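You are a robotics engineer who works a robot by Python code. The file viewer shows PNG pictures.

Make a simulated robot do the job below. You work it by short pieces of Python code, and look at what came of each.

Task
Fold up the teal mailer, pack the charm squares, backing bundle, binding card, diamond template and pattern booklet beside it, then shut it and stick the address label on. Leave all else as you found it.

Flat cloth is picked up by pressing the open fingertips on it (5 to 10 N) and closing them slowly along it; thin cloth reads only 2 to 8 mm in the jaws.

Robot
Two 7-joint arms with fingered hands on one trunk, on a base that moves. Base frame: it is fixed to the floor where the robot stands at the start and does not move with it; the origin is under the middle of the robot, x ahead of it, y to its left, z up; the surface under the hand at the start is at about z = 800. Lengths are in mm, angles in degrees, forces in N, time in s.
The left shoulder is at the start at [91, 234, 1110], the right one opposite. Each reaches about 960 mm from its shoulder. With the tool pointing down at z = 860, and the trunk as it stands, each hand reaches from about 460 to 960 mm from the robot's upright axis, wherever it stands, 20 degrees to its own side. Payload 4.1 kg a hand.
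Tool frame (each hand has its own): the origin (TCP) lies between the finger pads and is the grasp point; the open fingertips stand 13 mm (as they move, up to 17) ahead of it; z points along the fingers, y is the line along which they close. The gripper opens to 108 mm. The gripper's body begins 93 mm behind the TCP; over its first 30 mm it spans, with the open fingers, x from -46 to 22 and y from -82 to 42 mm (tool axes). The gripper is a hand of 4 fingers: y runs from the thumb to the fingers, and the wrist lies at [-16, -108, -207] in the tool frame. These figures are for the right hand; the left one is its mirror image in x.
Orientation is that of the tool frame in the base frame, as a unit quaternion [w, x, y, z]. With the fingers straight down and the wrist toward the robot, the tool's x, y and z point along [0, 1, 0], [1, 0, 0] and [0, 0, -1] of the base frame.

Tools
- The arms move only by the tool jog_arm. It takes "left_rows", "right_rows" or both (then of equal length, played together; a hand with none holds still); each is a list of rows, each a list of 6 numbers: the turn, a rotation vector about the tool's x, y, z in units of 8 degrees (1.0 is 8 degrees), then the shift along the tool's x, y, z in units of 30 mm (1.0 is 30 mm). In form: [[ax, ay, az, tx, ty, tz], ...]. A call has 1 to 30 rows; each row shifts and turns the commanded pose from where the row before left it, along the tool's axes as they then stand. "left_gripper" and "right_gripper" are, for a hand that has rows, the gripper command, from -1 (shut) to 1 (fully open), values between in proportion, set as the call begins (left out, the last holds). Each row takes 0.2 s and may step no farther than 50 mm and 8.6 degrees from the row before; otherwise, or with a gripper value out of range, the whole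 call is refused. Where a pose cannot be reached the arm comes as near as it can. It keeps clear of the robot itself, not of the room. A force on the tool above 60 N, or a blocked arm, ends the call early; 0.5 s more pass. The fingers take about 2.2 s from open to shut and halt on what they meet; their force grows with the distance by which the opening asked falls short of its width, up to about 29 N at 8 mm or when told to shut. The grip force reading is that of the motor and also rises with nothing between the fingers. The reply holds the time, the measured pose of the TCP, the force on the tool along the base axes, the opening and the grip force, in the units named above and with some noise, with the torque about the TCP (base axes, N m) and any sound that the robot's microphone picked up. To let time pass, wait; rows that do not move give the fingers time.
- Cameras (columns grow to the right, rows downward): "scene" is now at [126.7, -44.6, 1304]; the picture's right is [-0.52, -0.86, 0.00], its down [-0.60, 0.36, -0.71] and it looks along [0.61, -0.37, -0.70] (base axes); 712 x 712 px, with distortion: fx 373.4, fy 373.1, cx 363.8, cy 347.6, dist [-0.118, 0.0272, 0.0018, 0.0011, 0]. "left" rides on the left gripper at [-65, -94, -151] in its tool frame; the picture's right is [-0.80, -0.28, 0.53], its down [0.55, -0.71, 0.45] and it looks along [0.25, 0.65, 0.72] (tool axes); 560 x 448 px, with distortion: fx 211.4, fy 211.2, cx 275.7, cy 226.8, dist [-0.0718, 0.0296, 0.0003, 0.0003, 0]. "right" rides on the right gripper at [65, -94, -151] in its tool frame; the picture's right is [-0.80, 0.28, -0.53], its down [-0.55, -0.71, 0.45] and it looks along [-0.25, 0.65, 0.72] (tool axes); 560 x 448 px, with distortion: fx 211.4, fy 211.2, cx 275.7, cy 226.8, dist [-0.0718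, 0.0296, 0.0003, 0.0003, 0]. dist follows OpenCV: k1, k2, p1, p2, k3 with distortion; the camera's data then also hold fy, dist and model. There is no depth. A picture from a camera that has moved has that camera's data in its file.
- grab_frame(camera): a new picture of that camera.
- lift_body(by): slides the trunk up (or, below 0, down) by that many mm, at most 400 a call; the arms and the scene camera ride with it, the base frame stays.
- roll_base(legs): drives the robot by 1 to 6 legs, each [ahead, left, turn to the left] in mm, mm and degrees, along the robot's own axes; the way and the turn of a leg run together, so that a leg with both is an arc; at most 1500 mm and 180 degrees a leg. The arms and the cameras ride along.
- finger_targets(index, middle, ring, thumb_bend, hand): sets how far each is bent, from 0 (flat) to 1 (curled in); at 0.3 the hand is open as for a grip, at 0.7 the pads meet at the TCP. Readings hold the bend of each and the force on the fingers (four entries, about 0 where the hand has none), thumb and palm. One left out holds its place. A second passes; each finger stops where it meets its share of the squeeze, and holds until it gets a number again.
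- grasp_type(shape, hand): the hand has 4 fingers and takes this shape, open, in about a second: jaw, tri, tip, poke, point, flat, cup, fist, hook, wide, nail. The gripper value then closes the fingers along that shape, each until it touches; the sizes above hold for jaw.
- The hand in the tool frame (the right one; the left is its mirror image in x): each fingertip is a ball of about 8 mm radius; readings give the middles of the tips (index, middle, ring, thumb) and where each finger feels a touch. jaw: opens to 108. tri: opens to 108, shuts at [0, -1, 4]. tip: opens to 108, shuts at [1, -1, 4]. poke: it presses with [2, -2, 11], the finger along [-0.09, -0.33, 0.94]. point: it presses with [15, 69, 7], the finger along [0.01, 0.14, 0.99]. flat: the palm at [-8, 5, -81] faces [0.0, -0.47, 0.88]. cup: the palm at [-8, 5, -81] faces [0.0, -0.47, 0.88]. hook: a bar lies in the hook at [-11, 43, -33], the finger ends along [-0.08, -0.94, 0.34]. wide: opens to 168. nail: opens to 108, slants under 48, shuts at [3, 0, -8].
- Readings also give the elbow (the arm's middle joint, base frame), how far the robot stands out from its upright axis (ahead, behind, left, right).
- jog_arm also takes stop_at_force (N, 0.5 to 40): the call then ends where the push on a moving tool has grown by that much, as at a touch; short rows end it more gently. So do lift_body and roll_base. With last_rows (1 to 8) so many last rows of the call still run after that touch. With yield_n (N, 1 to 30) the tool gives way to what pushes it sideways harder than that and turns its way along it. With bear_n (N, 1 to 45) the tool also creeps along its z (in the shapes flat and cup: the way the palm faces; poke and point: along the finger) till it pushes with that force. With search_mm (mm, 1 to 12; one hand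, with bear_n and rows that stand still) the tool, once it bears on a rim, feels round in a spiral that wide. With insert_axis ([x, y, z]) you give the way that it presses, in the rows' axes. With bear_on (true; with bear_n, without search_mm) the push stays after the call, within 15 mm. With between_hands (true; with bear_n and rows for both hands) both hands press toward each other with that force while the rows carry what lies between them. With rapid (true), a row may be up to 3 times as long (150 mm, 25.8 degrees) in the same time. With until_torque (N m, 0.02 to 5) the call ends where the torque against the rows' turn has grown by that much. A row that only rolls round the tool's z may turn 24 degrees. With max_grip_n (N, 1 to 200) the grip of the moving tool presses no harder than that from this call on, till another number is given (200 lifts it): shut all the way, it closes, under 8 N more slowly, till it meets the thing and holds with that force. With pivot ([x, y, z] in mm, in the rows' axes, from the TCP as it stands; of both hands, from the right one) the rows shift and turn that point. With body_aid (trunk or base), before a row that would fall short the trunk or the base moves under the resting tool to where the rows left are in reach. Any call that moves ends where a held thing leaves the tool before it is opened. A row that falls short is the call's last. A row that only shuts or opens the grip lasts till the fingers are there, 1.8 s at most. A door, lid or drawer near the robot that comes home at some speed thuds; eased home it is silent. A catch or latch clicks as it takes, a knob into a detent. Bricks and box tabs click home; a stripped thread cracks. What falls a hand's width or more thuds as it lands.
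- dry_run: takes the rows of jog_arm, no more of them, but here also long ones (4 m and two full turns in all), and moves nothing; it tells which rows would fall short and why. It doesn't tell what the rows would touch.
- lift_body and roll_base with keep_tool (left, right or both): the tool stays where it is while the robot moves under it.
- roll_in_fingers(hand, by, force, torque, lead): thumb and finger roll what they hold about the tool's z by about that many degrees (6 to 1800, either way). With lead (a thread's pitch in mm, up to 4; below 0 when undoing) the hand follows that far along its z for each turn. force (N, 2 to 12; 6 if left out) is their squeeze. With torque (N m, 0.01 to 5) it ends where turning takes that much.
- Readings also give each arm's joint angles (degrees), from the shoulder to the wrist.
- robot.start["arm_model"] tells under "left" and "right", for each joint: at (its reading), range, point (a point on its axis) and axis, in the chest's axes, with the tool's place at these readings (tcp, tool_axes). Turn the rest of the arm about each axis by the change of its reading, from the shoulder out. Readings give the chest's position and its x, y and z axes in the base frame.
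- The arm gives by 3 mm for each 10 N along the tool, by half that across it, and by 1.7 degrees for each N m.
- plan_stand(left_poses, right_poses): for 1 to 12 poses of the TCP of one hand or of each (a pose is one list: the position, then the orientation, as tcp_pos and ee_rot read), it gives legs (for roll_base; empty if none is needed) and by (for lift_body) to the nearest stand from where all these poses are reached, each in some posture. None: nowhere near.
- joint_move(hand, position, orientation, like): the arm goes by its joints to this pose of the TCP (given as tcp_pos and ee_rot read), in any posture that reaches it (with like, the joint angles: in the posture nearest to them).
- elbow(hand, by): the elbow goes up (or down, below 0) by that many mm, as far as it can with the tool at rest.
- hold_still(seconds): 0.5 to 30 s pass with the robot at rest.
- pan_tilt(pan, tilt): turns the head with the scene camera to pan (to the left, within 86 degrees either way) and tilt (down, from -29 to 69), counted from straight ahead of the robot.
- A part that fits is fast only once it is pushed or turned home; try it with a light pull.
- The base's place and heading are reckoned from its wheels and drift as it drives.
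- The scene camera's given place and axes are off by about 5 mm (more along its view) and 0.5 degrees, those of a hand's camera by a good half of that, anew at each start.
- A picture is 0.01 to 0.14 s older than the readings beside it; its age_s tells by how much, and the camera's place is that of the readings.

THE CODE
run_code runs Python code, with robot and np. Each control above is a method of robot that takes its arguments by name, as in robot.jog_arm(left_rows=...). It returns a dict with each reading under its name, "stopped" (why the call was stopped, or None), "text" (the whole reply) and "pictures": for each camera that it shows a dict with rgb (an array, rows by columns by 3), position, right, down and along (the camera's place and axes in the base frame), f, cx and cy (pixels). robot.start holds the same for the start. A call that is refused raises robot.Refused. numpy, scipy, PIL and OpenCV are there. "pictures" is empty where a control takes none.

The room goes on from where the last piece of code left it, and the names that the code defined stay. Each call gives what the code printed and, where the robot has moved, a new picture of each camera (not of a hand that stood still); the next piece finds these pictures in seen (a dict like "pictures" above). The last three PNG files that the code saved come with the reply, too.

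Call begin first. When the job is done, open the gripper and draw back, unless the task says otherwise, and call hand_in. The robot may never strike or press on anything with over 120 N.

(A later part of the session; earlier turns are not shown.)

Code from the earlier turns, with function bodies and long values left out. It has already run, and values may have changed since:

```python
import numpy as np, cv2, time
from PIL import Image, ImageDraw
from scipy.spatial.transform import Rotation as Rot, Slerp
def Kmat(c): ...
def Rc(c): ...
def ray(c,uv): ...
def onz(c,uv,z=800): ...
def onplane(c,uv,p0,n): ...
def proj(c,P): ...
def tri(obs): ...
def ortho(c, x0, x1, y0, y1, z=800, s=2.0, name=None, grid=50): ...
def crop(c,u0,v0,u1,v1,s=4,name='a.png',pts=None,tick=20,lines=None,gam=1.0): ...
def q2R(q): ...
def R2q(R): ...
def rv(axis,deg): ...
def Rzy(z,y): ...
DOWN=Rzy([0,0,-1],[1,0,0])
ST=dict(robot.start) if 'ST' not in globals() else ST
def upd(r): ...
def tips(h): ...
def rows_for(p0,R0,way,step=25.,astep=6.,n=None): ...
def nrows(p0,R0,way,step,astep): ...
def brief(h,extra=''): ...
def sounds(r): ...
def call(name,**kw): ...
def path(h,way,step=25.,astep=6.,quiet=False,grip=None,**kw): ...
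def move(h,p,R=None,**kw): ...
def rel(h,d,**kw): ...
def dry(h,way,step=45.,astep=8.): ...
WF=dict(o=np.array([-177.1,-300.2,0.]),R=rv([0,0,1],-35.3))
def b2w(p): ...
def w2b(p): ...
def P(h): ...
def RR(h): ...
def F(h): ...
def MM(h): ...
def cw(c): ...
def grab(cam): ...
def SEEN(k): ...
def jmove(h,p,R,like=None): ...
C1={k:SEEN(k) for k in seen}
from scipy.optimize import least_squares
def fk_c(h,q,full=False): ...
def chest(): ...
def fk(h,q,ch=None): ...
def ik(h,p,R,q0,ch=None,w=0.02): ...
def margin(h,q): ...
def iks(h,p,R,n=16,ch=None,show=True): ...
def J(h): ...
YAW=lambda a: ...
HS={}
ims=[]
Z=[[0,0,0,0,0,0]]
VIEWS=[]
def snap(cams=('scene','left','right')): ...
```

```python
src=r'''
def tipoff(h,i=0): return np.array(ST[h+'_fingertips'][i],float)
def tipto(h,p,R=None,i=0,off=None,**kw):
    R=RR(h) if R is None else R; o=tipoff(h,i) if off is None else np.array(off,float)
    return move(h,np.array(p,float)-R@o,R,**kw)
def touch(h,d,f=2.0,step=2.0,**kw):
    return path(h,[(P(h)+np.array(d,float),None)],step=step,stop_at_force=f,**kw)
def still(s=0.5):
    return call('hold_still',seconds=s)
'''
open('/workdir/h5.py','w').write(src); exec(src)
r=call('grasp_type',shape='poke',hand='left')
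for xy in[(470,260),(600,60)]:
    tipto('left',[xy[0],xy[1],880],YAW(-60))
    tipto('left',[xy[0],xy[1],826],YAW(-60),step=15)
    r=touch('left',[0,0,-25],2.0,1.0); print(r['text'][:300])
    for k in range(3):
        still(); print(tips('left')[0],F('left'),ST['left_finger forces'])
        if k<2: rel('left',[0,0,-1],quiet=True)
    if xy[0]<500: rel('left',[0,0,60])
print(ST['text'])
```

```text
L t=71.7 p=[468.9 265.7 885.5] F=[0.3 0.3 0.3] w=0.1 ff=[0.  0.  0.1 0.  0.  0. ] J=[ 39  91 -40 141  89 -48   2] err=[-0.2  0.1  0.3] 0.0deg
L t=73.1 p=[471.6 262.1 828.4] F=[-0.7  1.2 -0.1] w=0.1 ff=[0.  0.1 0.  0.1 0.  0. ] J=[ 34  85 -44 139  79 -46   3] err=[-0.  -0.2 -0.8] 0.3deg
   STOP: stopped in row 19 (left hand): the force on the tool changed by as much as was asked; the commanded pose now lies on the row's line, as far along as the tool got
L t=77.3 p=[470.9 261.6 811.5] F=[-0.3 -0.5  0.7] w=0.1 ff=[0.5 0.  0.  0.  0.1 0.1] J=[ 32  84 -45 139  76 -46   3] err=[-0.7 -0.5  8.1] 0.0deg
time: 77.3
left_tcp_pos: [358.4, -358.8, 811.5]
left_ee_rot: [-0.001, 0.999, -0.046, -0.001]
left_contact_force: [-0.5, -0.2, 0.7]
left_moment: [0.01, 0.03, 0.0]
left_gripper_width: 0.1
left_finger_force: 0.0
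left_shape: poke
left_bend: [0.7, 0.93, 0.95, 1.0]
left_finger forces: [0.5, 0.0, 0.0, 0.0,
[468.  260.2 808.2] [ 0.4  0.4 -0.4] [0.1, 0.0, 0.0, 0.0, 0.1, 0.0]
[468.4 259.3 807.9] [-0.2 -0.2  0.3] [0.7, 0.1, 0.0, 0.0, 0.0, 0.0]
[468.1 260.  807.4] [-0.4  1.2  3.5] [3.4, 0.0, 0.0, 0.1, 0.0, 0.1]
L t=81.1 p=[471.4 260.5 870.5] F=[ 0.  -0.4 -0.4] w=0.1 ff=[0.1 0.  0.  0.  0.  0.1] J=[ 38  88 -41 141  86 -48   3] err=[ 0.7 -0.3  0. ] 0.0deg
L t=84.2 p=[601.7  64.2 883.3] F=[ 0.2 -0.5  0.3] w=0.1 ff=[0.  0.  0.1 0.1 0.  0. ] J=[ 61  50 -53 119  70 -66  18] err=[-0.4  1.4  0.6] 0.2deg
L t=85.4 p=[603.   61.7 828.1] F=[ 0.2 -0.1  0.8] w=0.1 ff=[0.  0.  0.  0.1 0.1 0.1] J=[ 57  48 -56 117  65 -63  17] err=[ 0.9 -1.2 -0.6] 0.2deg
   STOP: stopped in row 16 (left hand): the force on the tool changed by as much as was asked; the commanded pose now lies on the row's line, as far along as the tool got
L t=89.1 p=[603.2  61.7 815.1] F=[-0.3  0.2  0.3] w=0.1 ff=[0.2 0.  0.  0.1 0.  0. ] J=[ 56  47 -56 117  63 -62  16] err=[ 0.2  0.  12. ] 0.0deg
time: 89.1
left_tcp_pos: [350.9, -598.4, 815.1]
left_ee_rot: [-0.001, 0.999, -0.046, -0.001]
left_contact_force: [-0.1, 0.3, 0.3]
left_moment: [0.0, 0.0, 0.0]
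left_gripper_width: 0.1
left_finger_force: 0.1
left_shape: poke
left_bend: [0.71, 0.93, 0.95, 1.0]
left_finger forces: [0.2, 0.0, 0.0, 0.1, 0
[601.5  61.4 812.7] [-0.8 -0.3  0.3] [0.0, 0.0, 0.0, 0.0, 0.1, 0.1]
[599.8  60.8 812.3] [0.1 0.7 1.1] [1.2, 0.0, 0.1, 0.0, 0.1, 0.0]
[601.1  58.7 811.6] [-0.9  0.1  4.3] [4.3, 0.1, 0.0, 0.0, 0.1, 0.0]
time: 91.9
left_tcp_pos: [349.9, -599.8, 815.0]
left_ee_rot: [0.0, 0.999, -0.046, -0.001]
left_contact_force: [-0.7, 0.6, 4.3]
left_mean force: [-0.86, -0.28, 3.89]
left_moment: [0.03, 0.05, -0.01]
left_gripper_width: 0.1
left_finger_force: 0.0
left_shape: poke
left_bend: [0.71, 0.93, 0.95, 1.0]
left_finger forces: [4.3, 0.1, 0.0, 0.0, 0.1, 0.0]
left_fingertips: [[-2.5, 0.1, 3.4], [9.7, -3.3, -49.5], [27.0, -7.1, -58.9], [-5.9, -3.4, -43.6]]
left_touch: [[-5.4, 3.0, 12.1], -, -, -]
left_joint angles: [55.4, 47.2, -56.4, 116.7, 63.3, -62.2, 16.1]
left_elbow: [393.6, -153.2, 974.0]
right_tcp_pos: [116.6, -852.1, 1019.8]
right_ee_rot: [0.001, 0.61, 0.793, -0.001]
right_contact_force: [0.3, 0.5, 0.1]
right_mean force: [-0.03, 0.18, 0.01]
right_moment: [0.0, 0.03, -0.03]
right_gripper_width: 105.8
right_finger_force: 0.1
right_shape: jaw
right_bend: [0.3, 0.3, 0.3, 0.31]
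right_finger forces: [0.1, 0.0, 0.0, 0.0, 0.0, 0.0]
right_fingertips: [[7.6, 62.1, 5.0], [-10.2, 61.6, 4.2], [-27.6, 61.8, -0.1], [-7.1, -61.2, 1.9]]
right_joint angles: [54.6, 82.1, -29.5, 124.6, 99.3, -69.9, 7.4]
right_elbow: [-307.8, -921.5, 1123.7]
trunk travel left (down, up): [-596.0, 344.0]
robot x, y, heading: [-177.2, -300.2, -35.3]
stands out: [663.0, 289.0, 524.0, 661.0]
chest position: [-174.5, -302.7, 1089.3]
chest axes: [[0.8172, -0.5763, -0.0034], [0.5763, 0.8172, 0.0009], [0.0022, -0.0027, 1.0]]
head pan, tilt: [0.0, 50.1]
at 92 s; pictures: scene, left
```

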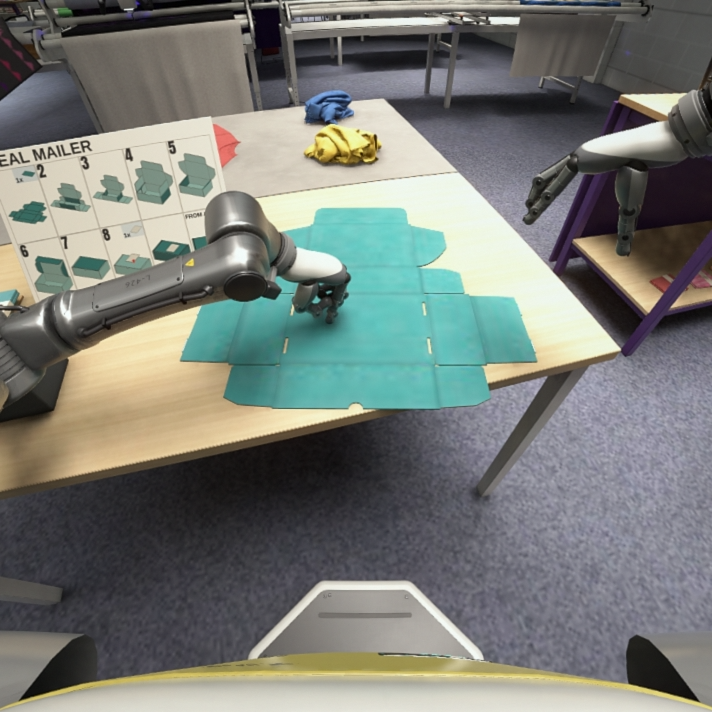

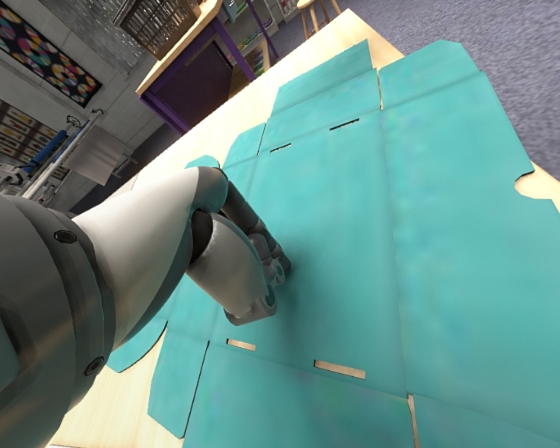

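```python
src=r'''
from scipy.ndimage import map_coordinates, gaussian_filter
CAL={k:np.zeros(6) for k in('scene','left','right')}
def corr(c,x):
    d=dict(c); R=Rc(c); u,s,vt=np.linalg.svd(R); R=u@vt
    d['position']=np.array(c['position'])+x[:3]@R
    R2=Rot.from_rotvec(np.radians(x[3:])).as_matrix().T@R
    d['right'],d['down'],d['along']=R2; return d
def teal(c):
    a=c['rgb'].astype(float); return (a[...,1]+a[...,2])/2-a[...,0]
'''
exec(src); open('/workdir/h6.py','w').write(src)
# edges: (kind, value, range, sign of outward normal)
E=[('u',-170,(22,118),-1),('v',205,(-148,-96),1),('u',-81,(225,295),-1),('v',300,(-18,18),1),('u',79,(225,295),1),('v',205,(96,146),1),('v',193,(248,298),1),('v',113,(345,390),1),('u',415,(5,85),1)]
def edgepts(g):
    out=[]
    for j,(k,val,rg,sg) in enumerate(E):
        for s in(1,-1):
            for t in np.arange(rg[0],rg[1],7.):
                out.append((j,s,t))
    return out
EP=edgepts(0)
def model(x):
    cx,cy,th=x[:3]; d=x[3:3+len(E)]; tp=x[3+len(E):3+len(E)+2]; pts=[];ns=[]
    for j,s,t in EP:
        k,val,rg,sg=E[j]; val=val+d[j]
        if j==2: val+=tp[0]*(t-260)/80
        if j==4: val+=tp[1]*(t-260)/80
        if k=='u': pts.append((val,s*t,0));ns.append((sg,0,0))
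        else: pts.append((t,s*val,0));ns.append((0,s*sg,0))
    R=rv([0,0,1],th); return np.array(pts)@R.T+[cx,cy,x[-1]],np.array(ns)@R.T
nb=3+len(E)+2+1
xb=np.zeros(nb);xb[:2]=600,8;xb[-1]=803
names=['scene','left','right']; xc=np.zeros((3,6))
TE=[teal(v) for v in VIEWS]
for it,rad in enumerate([14,8,5,4]):
    pts,ns=model(xb); OBS=[]
    for v,T in zip(VIEWS,TE):
        c=corr(v,xc[names.index(v['name'])]); ts=np.linspace(-rad,rad,41)
        Q=pts[:,None]+ns[:,None]*ts[None,:,None]; uv=proj(c,Q.reshape(-1,3))
        H,W=T.shape; ok=((uv[:,0]>2)&(uv[:,0]<W-3)&(uv[:,1]>2)&(uv[:,1]<H-3)).reshape(len(pts),-1).all(1)
        pr=map_coordinates(T,[uv[:,1],uv[:,0]],order=1).reshape(len(pts),-1)
        br=map_coordinates(v['rgb'][...,0].astype(float),[uv[:,1],uv[:,0]],order=1).reshape(len(pts),-1)
        o=[]
        for i in np.where(ok)[0]:
            a=pr[i,:3].mean();b=pr[i,-3:].mean()
            if a>45 and b<10 and br[i,-1]>150:
                th_=a*0.5+min(b,0)*0.25; k=np.argmax(pr[i]<th_)
                if k>0:
                    f=(pr[i,k-1]-th_)/(pr[i,k-1]-pr[i,k]); U=uv.reshape(len(pts),-1,2)[i]; o.append((i,*(U[k-1]*(1-f)+U[k]*f)))
        OBS.append(np.array(o).reshape(-1,3))
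    def res(x):
        pts,ns=model(x[:nb]); XC=x[nb:].reshape(3,6); out=[]
        for v,o in zip(VIEWS,OBS):
            if not len(o): continue
            c=corr(v,XC[names.index(v['name'])]); i=o[:,0].astype(int)
            a=proj(c,pts[i]); t=proj(c,pts[i]+np.cross(ns[i],[0,0,1]))-a; t/=np.linalg.norm(t,axis=1,keepdims=True)
            d=o[:,1:]-a; out.append(d[:,0]*t[:,1]-d[:,1]*t[:,0])
        pri=XC/np.array([[5,5,7,.5,.5,.5],[3,3,4,.3,.3,.3],[3,3,4,.3,.3,.3]])
        return np.r_[np.concatenate(out),pri.ravel()*1.5,(x[nb-1]-803)*3]
    s=least_squares(res,np.r_[xb,xc.ravel()],loss='soft_l1',f_scale=0.7,max_nfev=15)
    xb=s.x[:nb];xc=s.x[nb:].reshape(3,6); print(it,len(s.fun),np.median(np.abs(s.fun)),np.std(s.fun))
np.set_printoptions(precision=2);print(xb[:3],[round(e[1]+d,1) for e,d in zip(E,xb[3:])],xb[-3:]);print(xc);np.set_printoptions(precision=1)
for k,x in zip(names,xc): CAL[k]=x
src=r'''
def grab(cam):
    r=robot.grab_frame(camera=cam); upd(r); c=corr(cw(r['pictures'][cam]),CAL[cam]); c['name']=cam; return c
def SEEN(k):
    c=corr(cw(seen[k]),CAL[k]); c['name']=k; return c
'''
exec(src); open('/workdir/h6.py','a').write(src)
ortho(SEEN('left'),420,720,-200,200,803,3,'a.png',50)
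ortho(corr(VIEWS[-1],CAL['scene']),400,1070,-350,350,803,1.6,'b.png',50)
crop(SEEN('left'),200,300,460,448,5,'c.png')
```

```text
code12:58: RuntimeWarning: invalid value encountered in divide
  a=proj(c,pts[i]); t=proj(c,pts[i]+np.cross(ns[i],[0,0,1]))-a; t/=np.linalg.norm(t,axis=1,keepdims=True)
0 2083 0.15157857376462391 0.43529064676949175
1 2164 0.1466705010484946 0.3379594611315868
2 1905 0.12204705053734424 0.3218504998881799
3 1698 0.1031570595987559 0.3090221207702319
[598.49   9.68  -0.48] [np.float64(-171.7), np.float64(203.8), np.float64(-84.3), np.float64(297.9), np.float64(73.8), np.float64(203.6), np.float64(189.5), np.float64(111.2), np.float64(401.6)] [  2.92  -2.54 802.88]
[[ 4.14 -1.45 15.06 -0.   -0.12  0.32]
 [-1.67  1.95 -1.8  -0.4   0.3   0.24]
 [-2.12  0.35  2.4  -0.18 -0.57 -0.07]]
at 92 s; pictures: a.png, b.png, c.png
```

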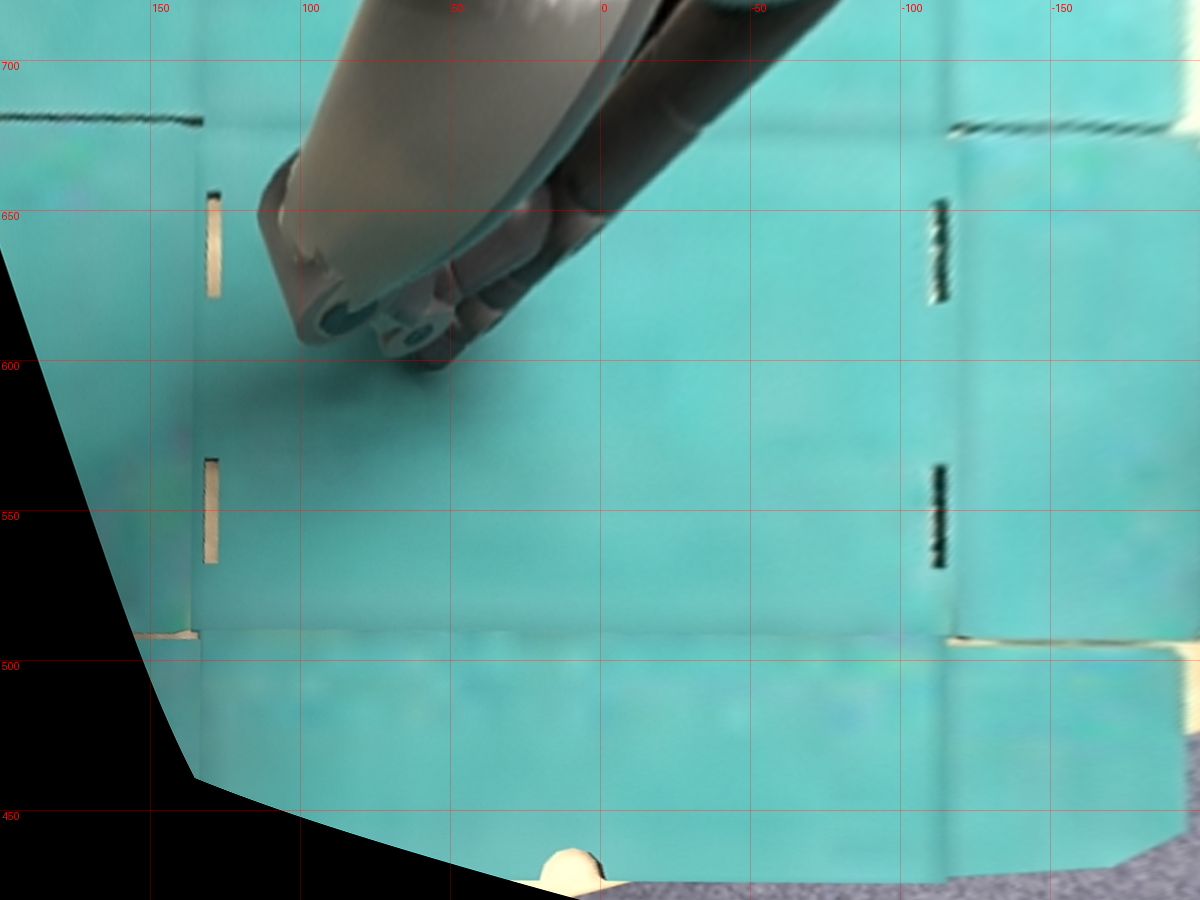

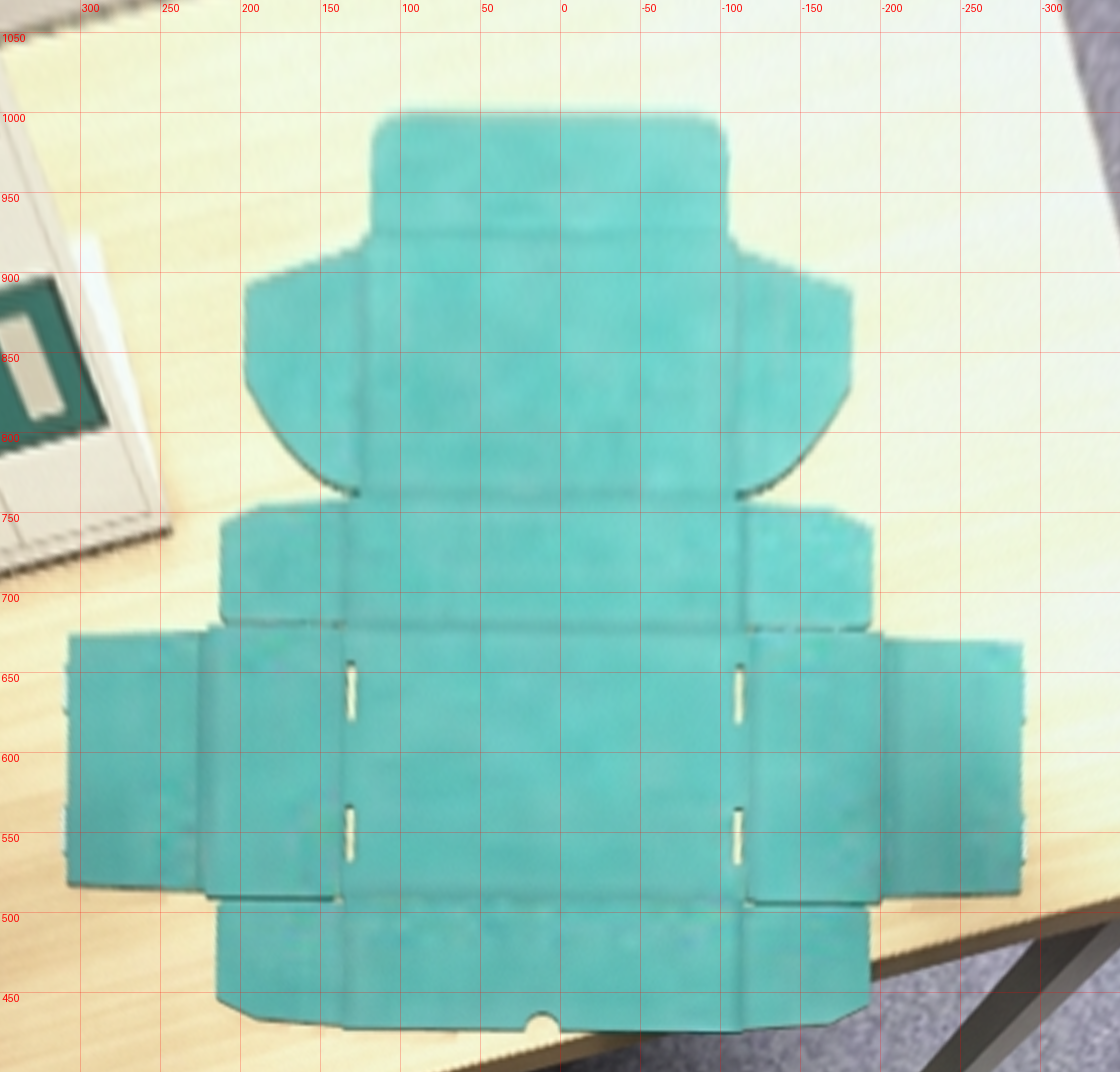

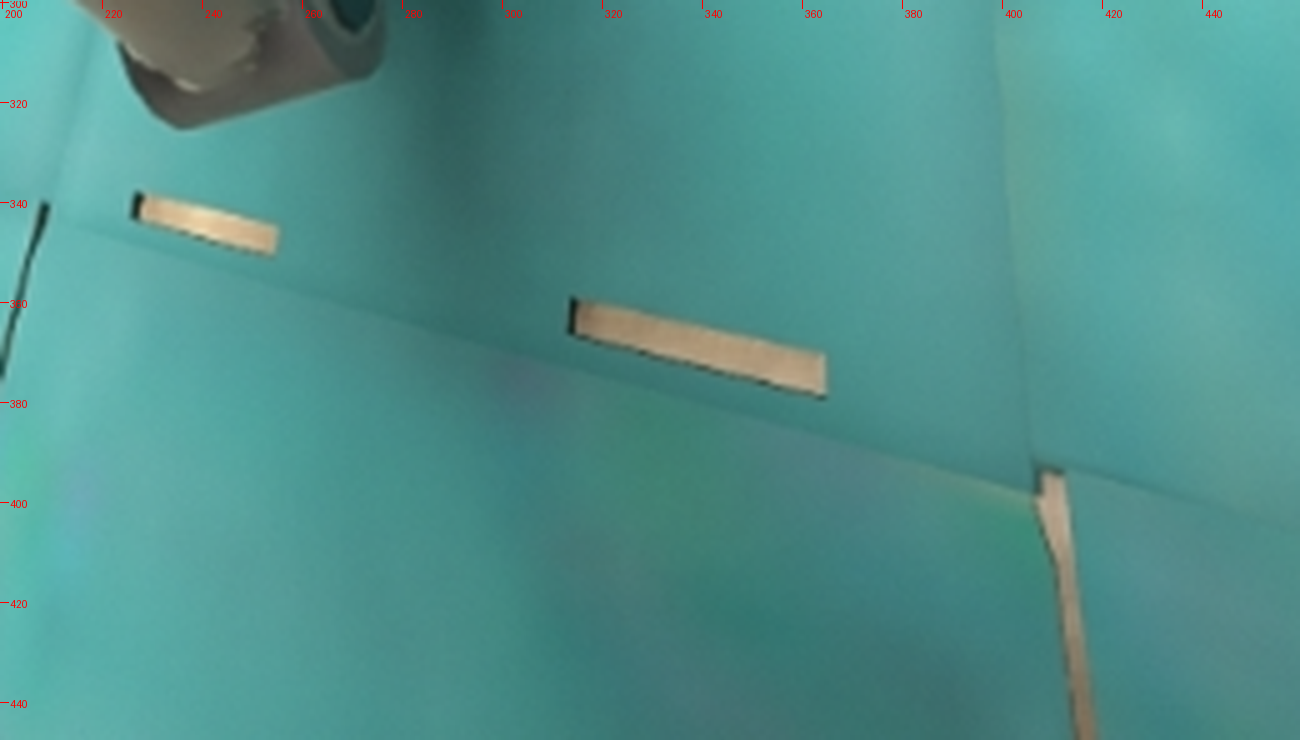

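```python
rel('left',[0,0,80])
r=call('grasp_type',shape='jaw',hand='left')
r=call('lift_body',by=130)
brief('left');brief('right')
r=call('grasp_type',shape='flat',hand='right')
print(ST['right_fingertips'])
move('left',[605,25,880],YAW(-85))
o=tipoff('right',1)
R1=YAW(40)
way=[(np.array(p,float)-R1@o,R1) for p in[(400,-110,900),(400,-110,785),(436,-95,785),(445,-90,840),(500,-90,875),(560,-90,862)]]
dry('right',way)
r=call('pan_tilt',pan=0,tilt=54)
```

```text
L t=93.2 p=[602.7  61.7 893.1] F=[-0.1 -0.2  0. ] w=0.1 ff=[0.1 0.  0.1 0.  0.  0.1] J=[ 62  50 -52 119  71 -67  18] err=[-0.6  1.7 -1.9] 0.0deg
L t=96.2 p=[ 603.3   61.9 1021.6] F=[ 0.1  0.7 -0.3] w=106.2 ff=[0.  0.1 0.1 0.  0.  0. ] J=[ 62  50 -52 119  71 -67  18] 
R t=96.2 p=[ 560.2 -280.  1149.5] F=[-0.2 -1.   0. ] w=105.8 ff=[0.1 0.  0.1 0.  0.1 0. ] J=[ 54  82 -29 125  99 -70   8] 
[[13.2, 102.7, -25.2], [-10.8, 110.0, -15.9], [-35.1, 104.9, -23.8], [13.5, 48.6, -24.8]]
L t=98.8 p=[605.9  26.4 880.7] F=[-0.7  0.8 -0.5] w=106.2 ff=[0.  0.  0.  0.  0.1 0. ] J=[ 56  40 -59 104  80 -59 -20] err=[0.9 1.4 0.7] 0.7deg
right hand would fall short: row 1, 2, 3, 4, 5, 6 (row 1: joint 4 at its end (1 is at the shoulder); short by 261.0 mm and 6.0 degrees; another posture of the arm reaches the last pose; with body_aid the robot looks for a place from which the rows are in reach)
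right fingertips at the last pose, as now bent (base frame): [[217.0, -674.0, 868.0], [229.0, -697.0, 862.0], [222.0, -721.0, 867.0], [167.0, -677.0, 871.0]]
at 100 s; pictures: scene, right, left
```

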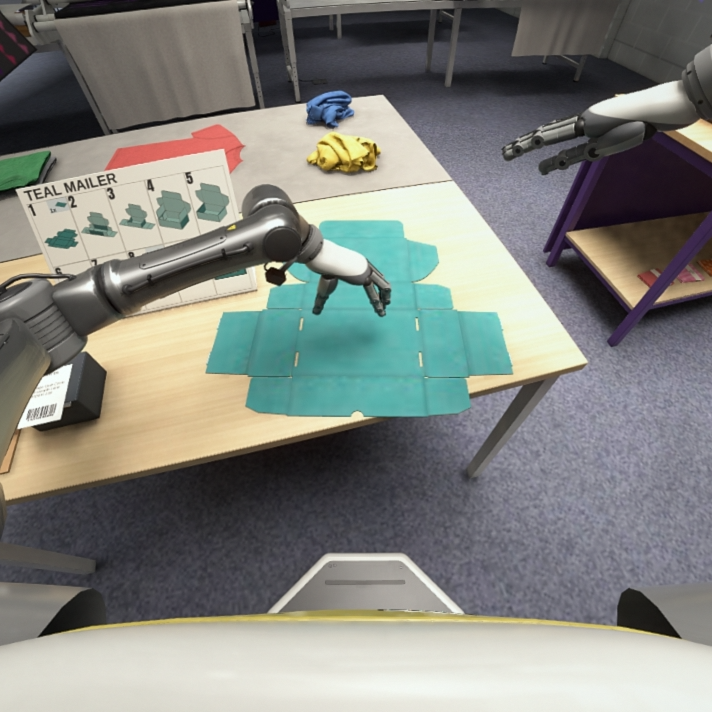

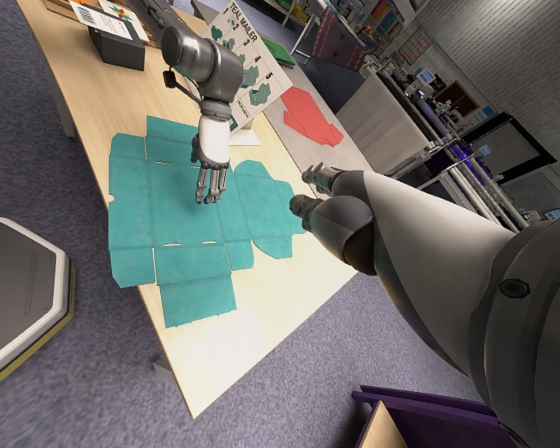

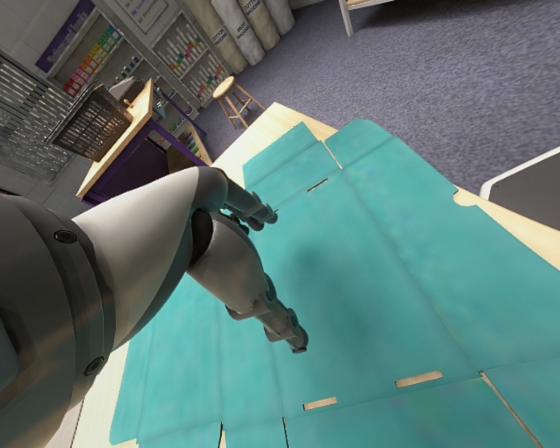

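```python
for yw in(40,55,65):
    R1=YAW(yw)
    way=[(np.array([520,-280,900.]),R1)]+[(np.array(p,float)-R1@o,R1) for p in[(450,-150,860),(410,-110,840),(410,-110,785),(436,-95,785),(445,-90,840),(500,-90,875),(560,-90,862)]]
    print(yw);dry('right',way)
```

```text
40
every row is in reach
right fingertips at the last pose, as now bent (base frame): [[217.0, -674.0, 868.0], [230.0, -697.0, 863.0], [223.0, -721.0, 868.0], [167.0, -677.0, 871.0]]
55
every row is in reach
right fingertips at the last pose, as now bent (base frame): [[211.0, -678.0, 869.0], [230.0, -697.0, 863.0], [229.0, -722.0, 868.0], [164.0, -694.0, 871.0]]
65
every row is in reach
right fingertips at the last pose, as now bent (base frame): [[208.0, -681.0, 869.0], [230.0, -697.0, 863.0], [234.0, -722.0, 868.0], [164.0, -705.0, 872.0]]
at 100 s; pictures: scene
```

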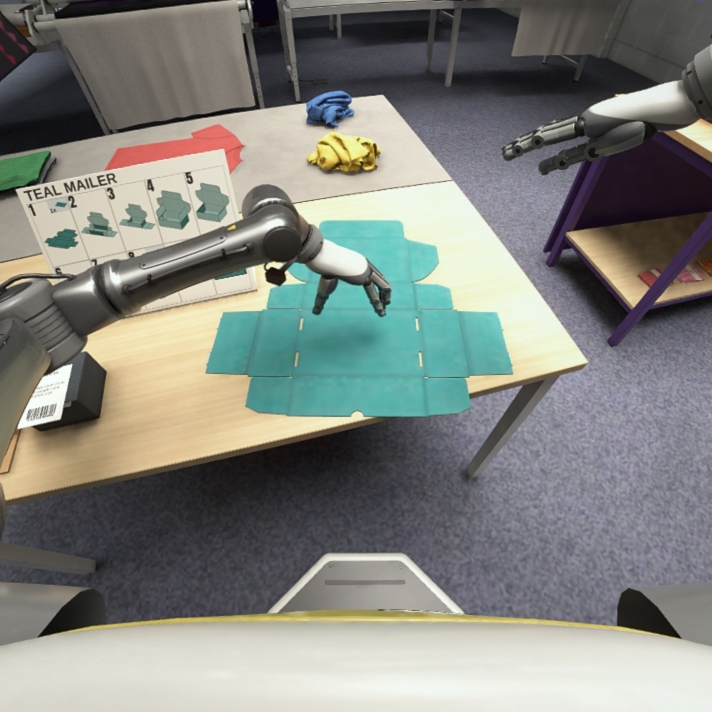

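```python
src=r'''
Z=[[0,0,0,0,0,0]]
def level(h,R):
    t=np.array(ST[h+'_fingertips']); d=(t[0]+t[1])/2-t[3]
    return R@rv([1,0,0],-np.degrees(np.arctan2(d[2],d[1])))
def bear(h,f,n=4,on=True,**kw):
    r=call('jog_arm',**{h+'_rows':Z*n},bear_n=f,bear_on=on,**kw) if on else call('jog_arm',**{h+'_rows':Z*n},bear_n=f,**kw)
    brief(h); return r
def tpath(h,pts,R=None,off=None,i=1,**kw):
    o=tipoff(h,i) if off is None else np.array(off,float)
    Rs=R if isinstance(R,list) else [RR(h) if R is None else R]*len(pts)
    return path(h,[(np.array(p,float)-Q@o,Q) for p,Q in zip(pts,Rs)],**kw)
'''
exec(src); open('/workdir/h7.py','w').write(src)
Rl=level('left',YAW(-88))
move('left',[612,40,822],Rl,step=15); print(tips('left'))
bear('left',10)
print(tips('left'))
R1=YAW(25)
move('right',[520,-280,900],R1)
tpath('right',[(450,-150,860),(402,-100,840),(402,-92,783)],R1,step=20)
print(tips('right'))
```

```text
L t=101.3 p=[611.4  39.8 821.4] F=[ 0.5  0.6 -0.2] w=106.2 ff=[0.  0.  0.  0.1 0.  0. ] J=[ 53  38 -60  97  82 -56 -30] err=[-0.6 -0.2 -0.6] 0.2deg
[[605.1 -19.6 817.8]
 [623.  -20.9 819.2]
 [641.3 -21.5 823.1]
 [615.4 100.6 818.8]]
L t=102.6 p=[610.9  39.7 813. ] F=[-1.6  2.3 12.3] w=106.4 ff=[0.1 8.5 0.1 0.  2.4 0. ] J=[ 52  38 -60  96  82 -55 -32] 
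[[604.7 -19.8 809.8]
 [622.4 -20.6 810.6]
 [640.9 -21.6 815.2]
 [616.6 102.1 809.9]]
R t=105.5 p=[ 517.4 -278.9  898.1] F=[-0.3  0.5  0.2] w=103.8 ff=[0.1 0.  0.  0.  0.  0. ] J=[ 22  72 -42 135  40 -60  44] err=[-2.6  1.1 -1.9] 0.3deg
   >> right hand out of reach, approached as far as the arm can: row 9 (row 9: joint 3, 4 at its end (1 is at the shoulder); short by 7.0 mm and 0.0 degrees)
R t=108.7 p=[ 383.1 -207.4  853.1] F=[ 0.9  0.1 -0.6] w=103.8 ff=[0.  0.  0.  0.  0.  0.1] J=[  84   68 -147  144  -22  -57  120] err=[ 89.8 -76.7  90.6] 0.3deg
[[ 470.7 -151.   880.8]
 [ 491.7 -168.6  874.1]
 [ 493.1 -194.7  879.4]
 [ 425.8 -171.8  883.6]]
at 109 s; pictures: scene, right, left
```

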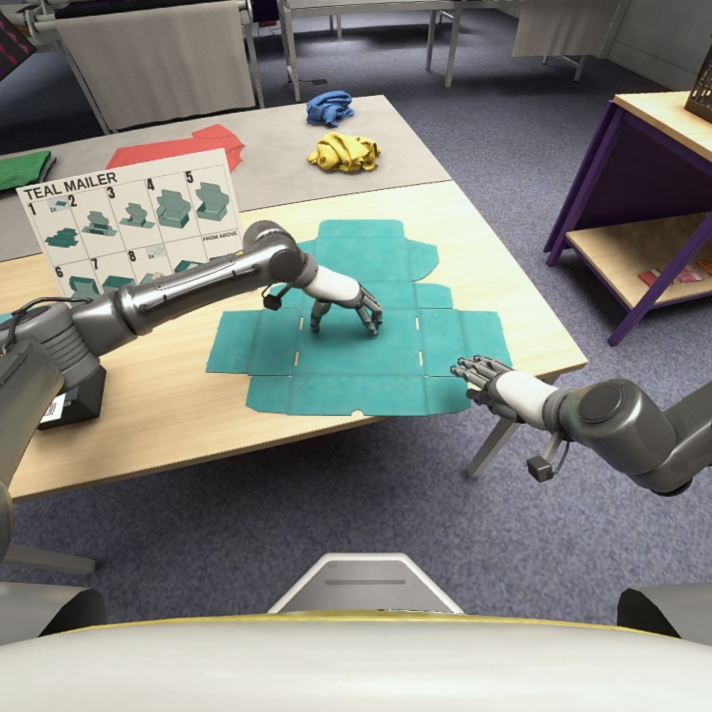

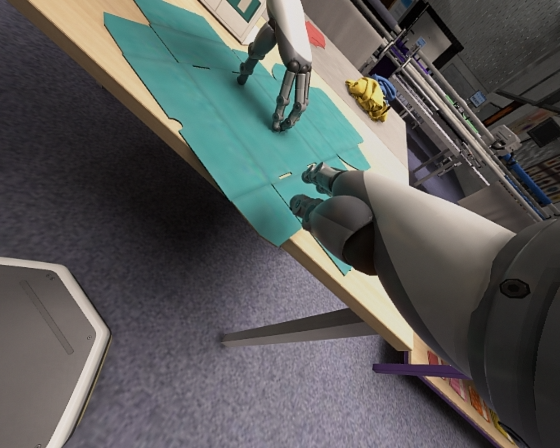

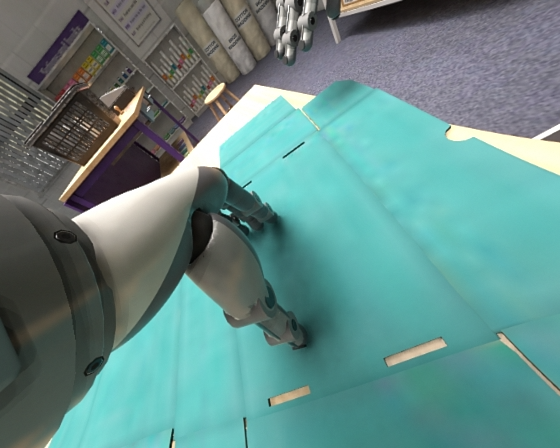

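```python
src=r'''
def path(h,way,step=25.,astep=6.,quiet=False,grip=None,check=True,**kw):
    rows=rows_for(P(h),RR(h),way,step,astep)
    if grip is not None: kw[h+'_gripper']=grip
    for i in range(0,len(rows),30):
        r=call('jog_arm',**{h+'_rows':rows[i:i+30]},**kw)
        if 'out of reach' in r['text']:
            brief(h); raise RuntimeError('out of reach')
        if r.get('stopped'): break
    if not quiet:
        Rl=[w[1] for w in way if w[1] is not None]
        ea=np.degrees(np.linalg.norm(Rot.from_matrix(RR(h).T@Rl[-1]).as_rotvec())) if Rl else 0
        brief(h,'err=%s %.1fdeg'%(P(h)-way[-1][0],ea))
    if r.get('stopped') and 'stop_at_force' not in kw and check: raise RuntimeError('stopped: '+r['stopped'])
    return r
def edge_find(c,p0,p1,n,rad,sig,thr,N=40):
    # points along p0..p1, search along n for the fall of sig (inside -> outside); returns 3D points
    T=sig(c); pts=np.linspace(p0,p1,N); ts=np.linspace(-rad,rad,int(rad*4)+1); n=np.array(n,float)
    Q=pts[:,None]+n[None,None]*ts[None,:,None]; uv=proj(c,Q.reshape(-1,3)); H,W=T.shape
    ok=((uv[:,0]>2)&(uv[:,0]<W-3)&(uv[:,1]>2)&(uv[:,1]<H-3)).reshape(N,-1).all(1)
    pr=map_coordinates(T,[uv[:,1],uv[:,0]],order=1).reshape(N,-1); out=[]
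    for i in np.where(ok)[0]:
        a=pr[i,:3].mean(); b=pr[i,-3:].mean()
        if a-b>thr:
            t=a*0.7+b*0.3; k=np.argmax(pr[i]<t)
            if k>0: f=(pr[i,k-1]-t)/(pr[i,k-1]-pr[i,k]); out.append(Q[i,k-1]*(1-f)+Q[i,k]*f)
    return np.array(out).reshape(-1,3)
def fitline(pts):
    p=pts[:,:2]; k=np.ones(len(p),bool)
    for it in range(5):
        m=p[k].mean(0); d=np.linalg.svd(p[k]-m)[2][0]; e=(p-m)@[-d[1],d[0]]; k=np.abs(e-np.median(e))<max(0.8,2.5*np.median(np.abs(e-np.median(e))))
    return m,d,k.sum()
red=lambda c:c['rgb'][...,0].astype(float)
'''
exec(src); open('/workdir/h7.py','a').write(src)
rel('left',[0,0,110])
rel('right',[70,-60,90])
c=grab('scene')
ortho(c,250,1250,-550,750,800,0.9,'a.png',100)
REF0=c
c0=corr(VIEWS[-1],CAL['scene'])
for cc in(c0,c):
    print(fitline(edge_find(cc,[410,60,800],[300,500,800],[-1,0,0],18,red,60)),fitline(edge_find(cc,[580,-448,800],[1150,-290,800],[0,-1,0],25,red,60)))
```

```text
L t=110.2 p=[610.8  39.1 918.2] F=[-0.7 -0.2 -0.1] w=107.0 ff=[0.  0.  0.1 0.  0.  0.1] J=[ 59  42 -56 104  87 -62 -24] err=[-0.2 -1.1 -6. ] 0.0deg
R t=111.8 p=[ 453.6 -267.1  942.1] F=[ 0.7 -0.7 -0.1] w=103.8 ff=[0.  0.  0.1 0.1 0.1 0. ] J=[ 100   89 -142  144    5  -35   94] err=[-0.1 -0.3  0.2] 0.0deg
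(array([347.2, 285.6]), array([-0.3,  1. ]), np.int64(39)) (array([ 866.7, -367. ]), array([1. , 0.3]), np.int64(39))
(array([347.3, 285.6]), array([-0.3,  1. ]), np.int64(39)) (array([ 939.8, -348.2]), array([1. , 0.3]), np.int64(29))
at 112 s; pictures: scene, right, left, a.png
```

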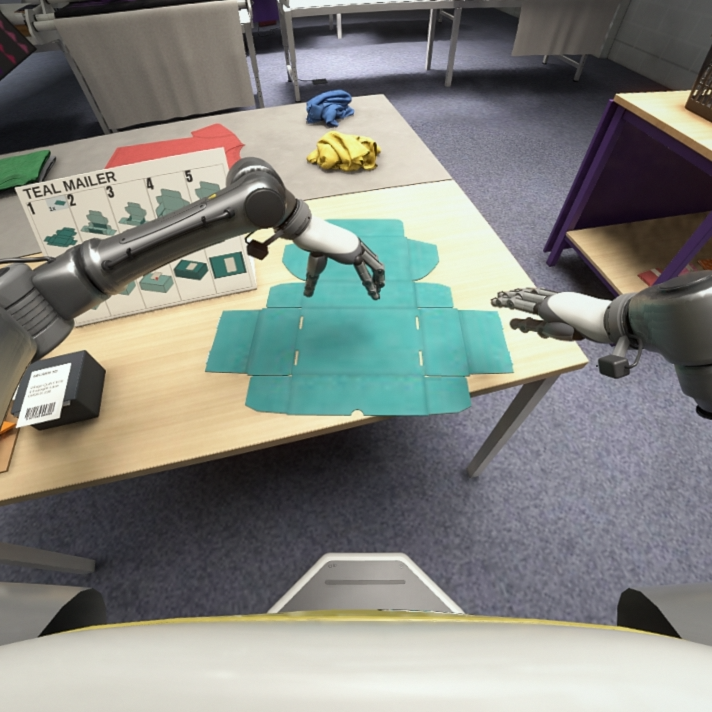

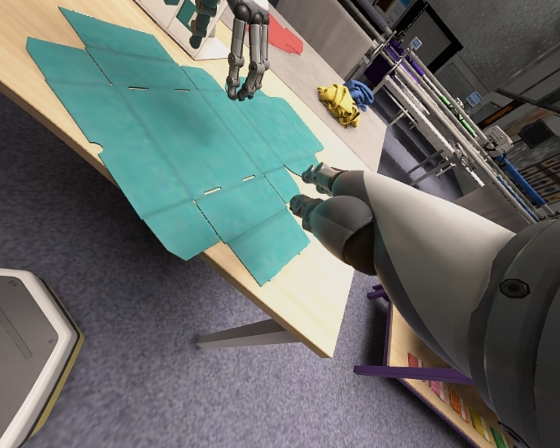

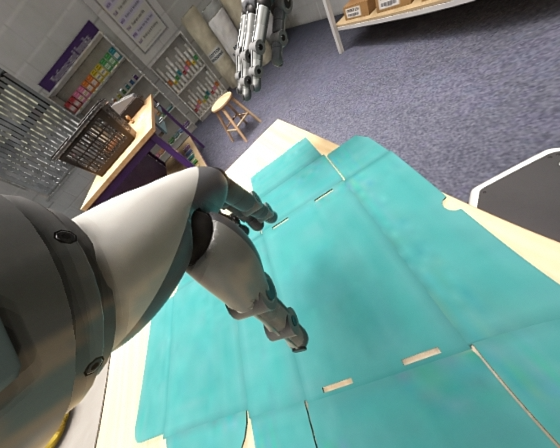

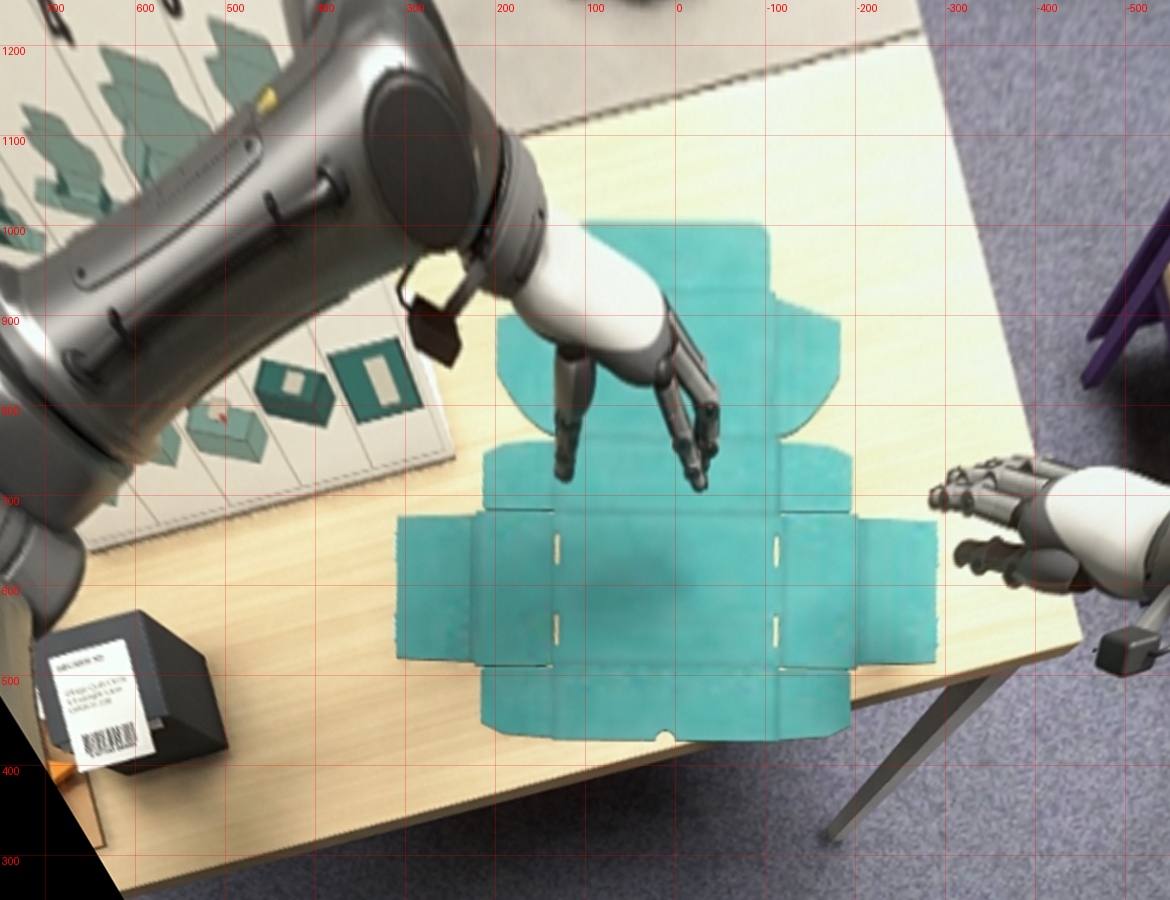

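```python
src=r'''
def table_lines(c,rad=18):
    a=np.vstack([edge_find(c,[410,50,800],[300,480,800],[-1,0,0],rad,red,60),edge_find(c,[485,-250,800],[530,-425,800],[-1,0,0],rad,red,60,16)])
    b=edge_find(c,[580,-443,800],[1150,-292,800],[0,-1,0],rad+5,red,60)
    return a,b
def register(c=None,apply=True,rad=18):
    c=c or grab('scene'); a,b=table_lines(c,rad)
    def res(x):
        R=rv([0,0,1],x[2])[:2,:2]; o=np.array([600,0.]); f=lambda p:(p[:,:2]-o)@R.T+o+x[:2]
        return np.r_[(f(a)-TL[0][0])@[-TL[0][1][1],TL[0][1][0]],(f(b)-TL[1][0])@[-TL[1][1][1],TL[1][1][0]]]
    s=least_squares(res,np.zeros(3),loss='cauchy',f_scale=1.0); x=s.x
    print('register',len(a),len(b),np.round(x,2).tolist(),'med %.2f'%np.median(np.abs(s.fun)))
    if apply: shiftW(x)
    return x
def shiftW(x):
    # p_new = R(p_old-o)+o+t
    R=rv([0,0,1],x[2]); o=np.array([600,0,0.]); t=np.r_[x[:2],0]
    p0=R.T@(-o-t)+o
    WF['o']=WF['o']+WF['R']@p0; WF['R']=WF['R']@R.T
'''
exec(src); open('/workdir/h7.py','a').write(src)
a,b=table_lines(c0); TL=[fitline(a),fitline(b)]; print([np.degrees(np.arctan2(t[1][1],t[1][0])) for t in TL],TL)
register(c,False)
r=call('roll_base',legs=[[-120,0,0]])
jmove('right',np.array([430,-280,960.]),YAW(50),like=[45,70,-35,125,90,-70,10])
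still()
c=grab('scene'); register(c,False)
ortho(c,400,1070,-350,350,803,1.6,'a.png',50)
```

```text
[np.float64(104.57221448212024), np.float64(14.684766532183854)] [(array([389.5, 122. ]), array([-0.3,  1. ]), np.int64(51)), (array([ 863.1, -368. ]), array([1. , 0.3]), np.int64(38))]
register 56 29 [-0.32, 0.28, -0.01] med 0.26
R t=117.3 p=[ 428.9 -280.1  960.2] F=[ 0.3 -0.5  0.5] w=103.8 ff=[0.1 0.  0.  0.1 0.  0. ] J=[ 32  75 -34 128  76 -57   6] err=[-1.1 -0.1  0.2]
register 56 33 [0.11, -1.2, -0.05] med 0.25
at 118 s; pictures: scene, right, left, a.png
```

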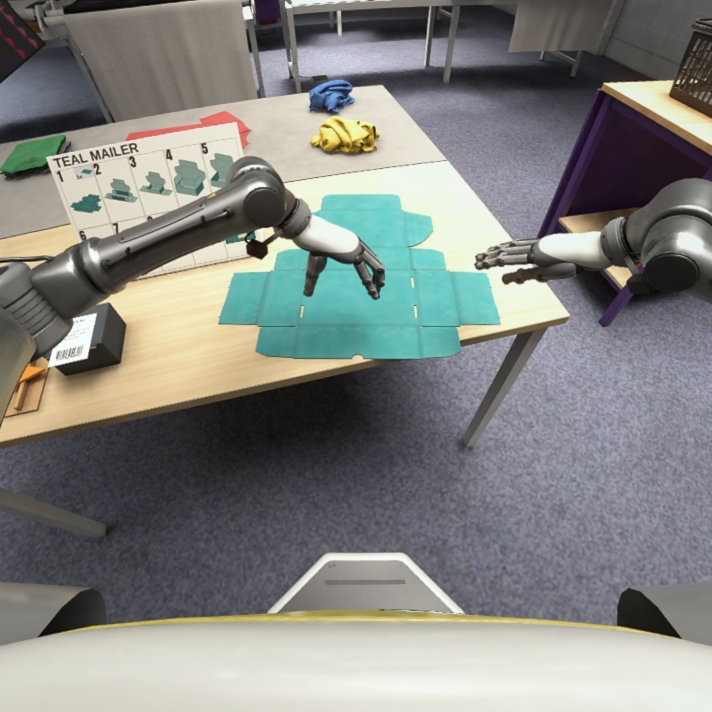

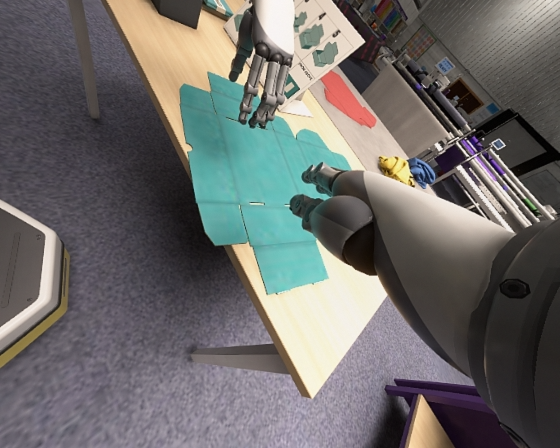

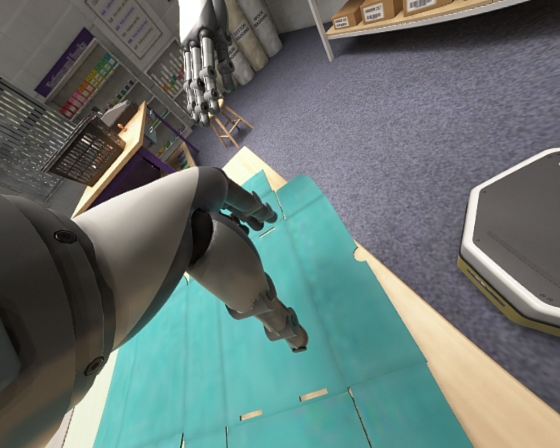

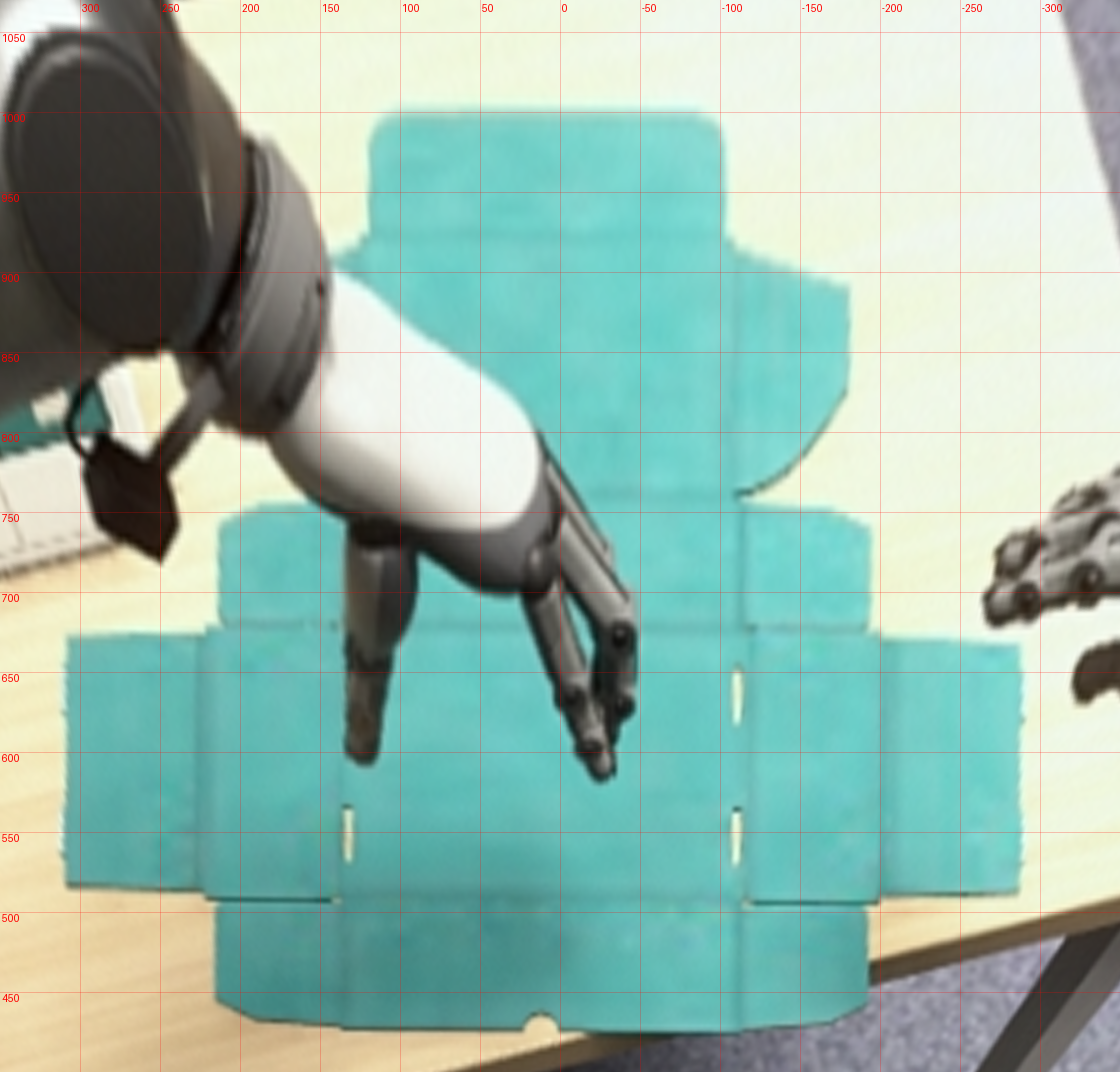

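```python
register(c)
Rl=level('left',YAW(-88))
move('left',[612,40,900],Rl); move('left',[612,40,820],Rl,step=15)
bear('left',10)
R1=YAW(25); o=tipoff('right',1)
pts=[(450,-150,880),(400,-100,840),(400,-92,783)]
dry('right',[(np.array(p,float)-R1@o,R1) for p in pts])
tpath('right',pts,R1,step=20)
print(tips('right'))
```

```text
register 56 33 [0.11, -1.2, -0.05] med 0.25
L t=119.4 p=[613.2  38.4 898.4] F=[-0.5 -0.6  0.2] w=107.0 ff=[0.  0.1 0.  0.  0.  0.1] J=[ 66  29 -54  69  95 -67 -46] err=[ 1.2 -1.6 -1.6] 0.3deg
L t=121.2 p=[611.4  41.4 820.2] F=[ 0.4 -0.4  0.3] w=107.0 ff=[0.  0.  0.  0.1 0.  0. ] J=[ 63  25 -55  61  94 -64 -54] err=[-0.6  1.4  0.2] 0.3deg
L t=122.3 p=[612.2  40.4 813.8] F=[-2.4  1.5  9.2] w=106.3 ff=[0.  7.7 0.  0.  1.7 0. ] J=[ 62  24 -55  59  94 -63 -55] 
every row is in reach
right fingertips at the last pose, as now bent (base frame): [[91.0, -581.0, 788.0], [98.0, -607.0, 782.0], [84.0, -629.0, 788.0], [42.0, -572.0, 791.0]]
R t=126.9 p=[ 293.1 -131.2  762.8] F=[0.2 0.1 0.1] w=103.8 ff=[0.1 0.1 0.  0.  0.1 0.1] J=[  9  42 -58 134   1 -73  48] err=[ 1.8 -0.6  0.3] 0.6deg
[[ 380.9  -74.5  789.3]
 [ 401.8  -92.2  782.6]
 [ 403.3 -118.3  788.2]
 [ 336.   -95.3  792.6]]
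at 127 s; pictures: scene, right, left
```

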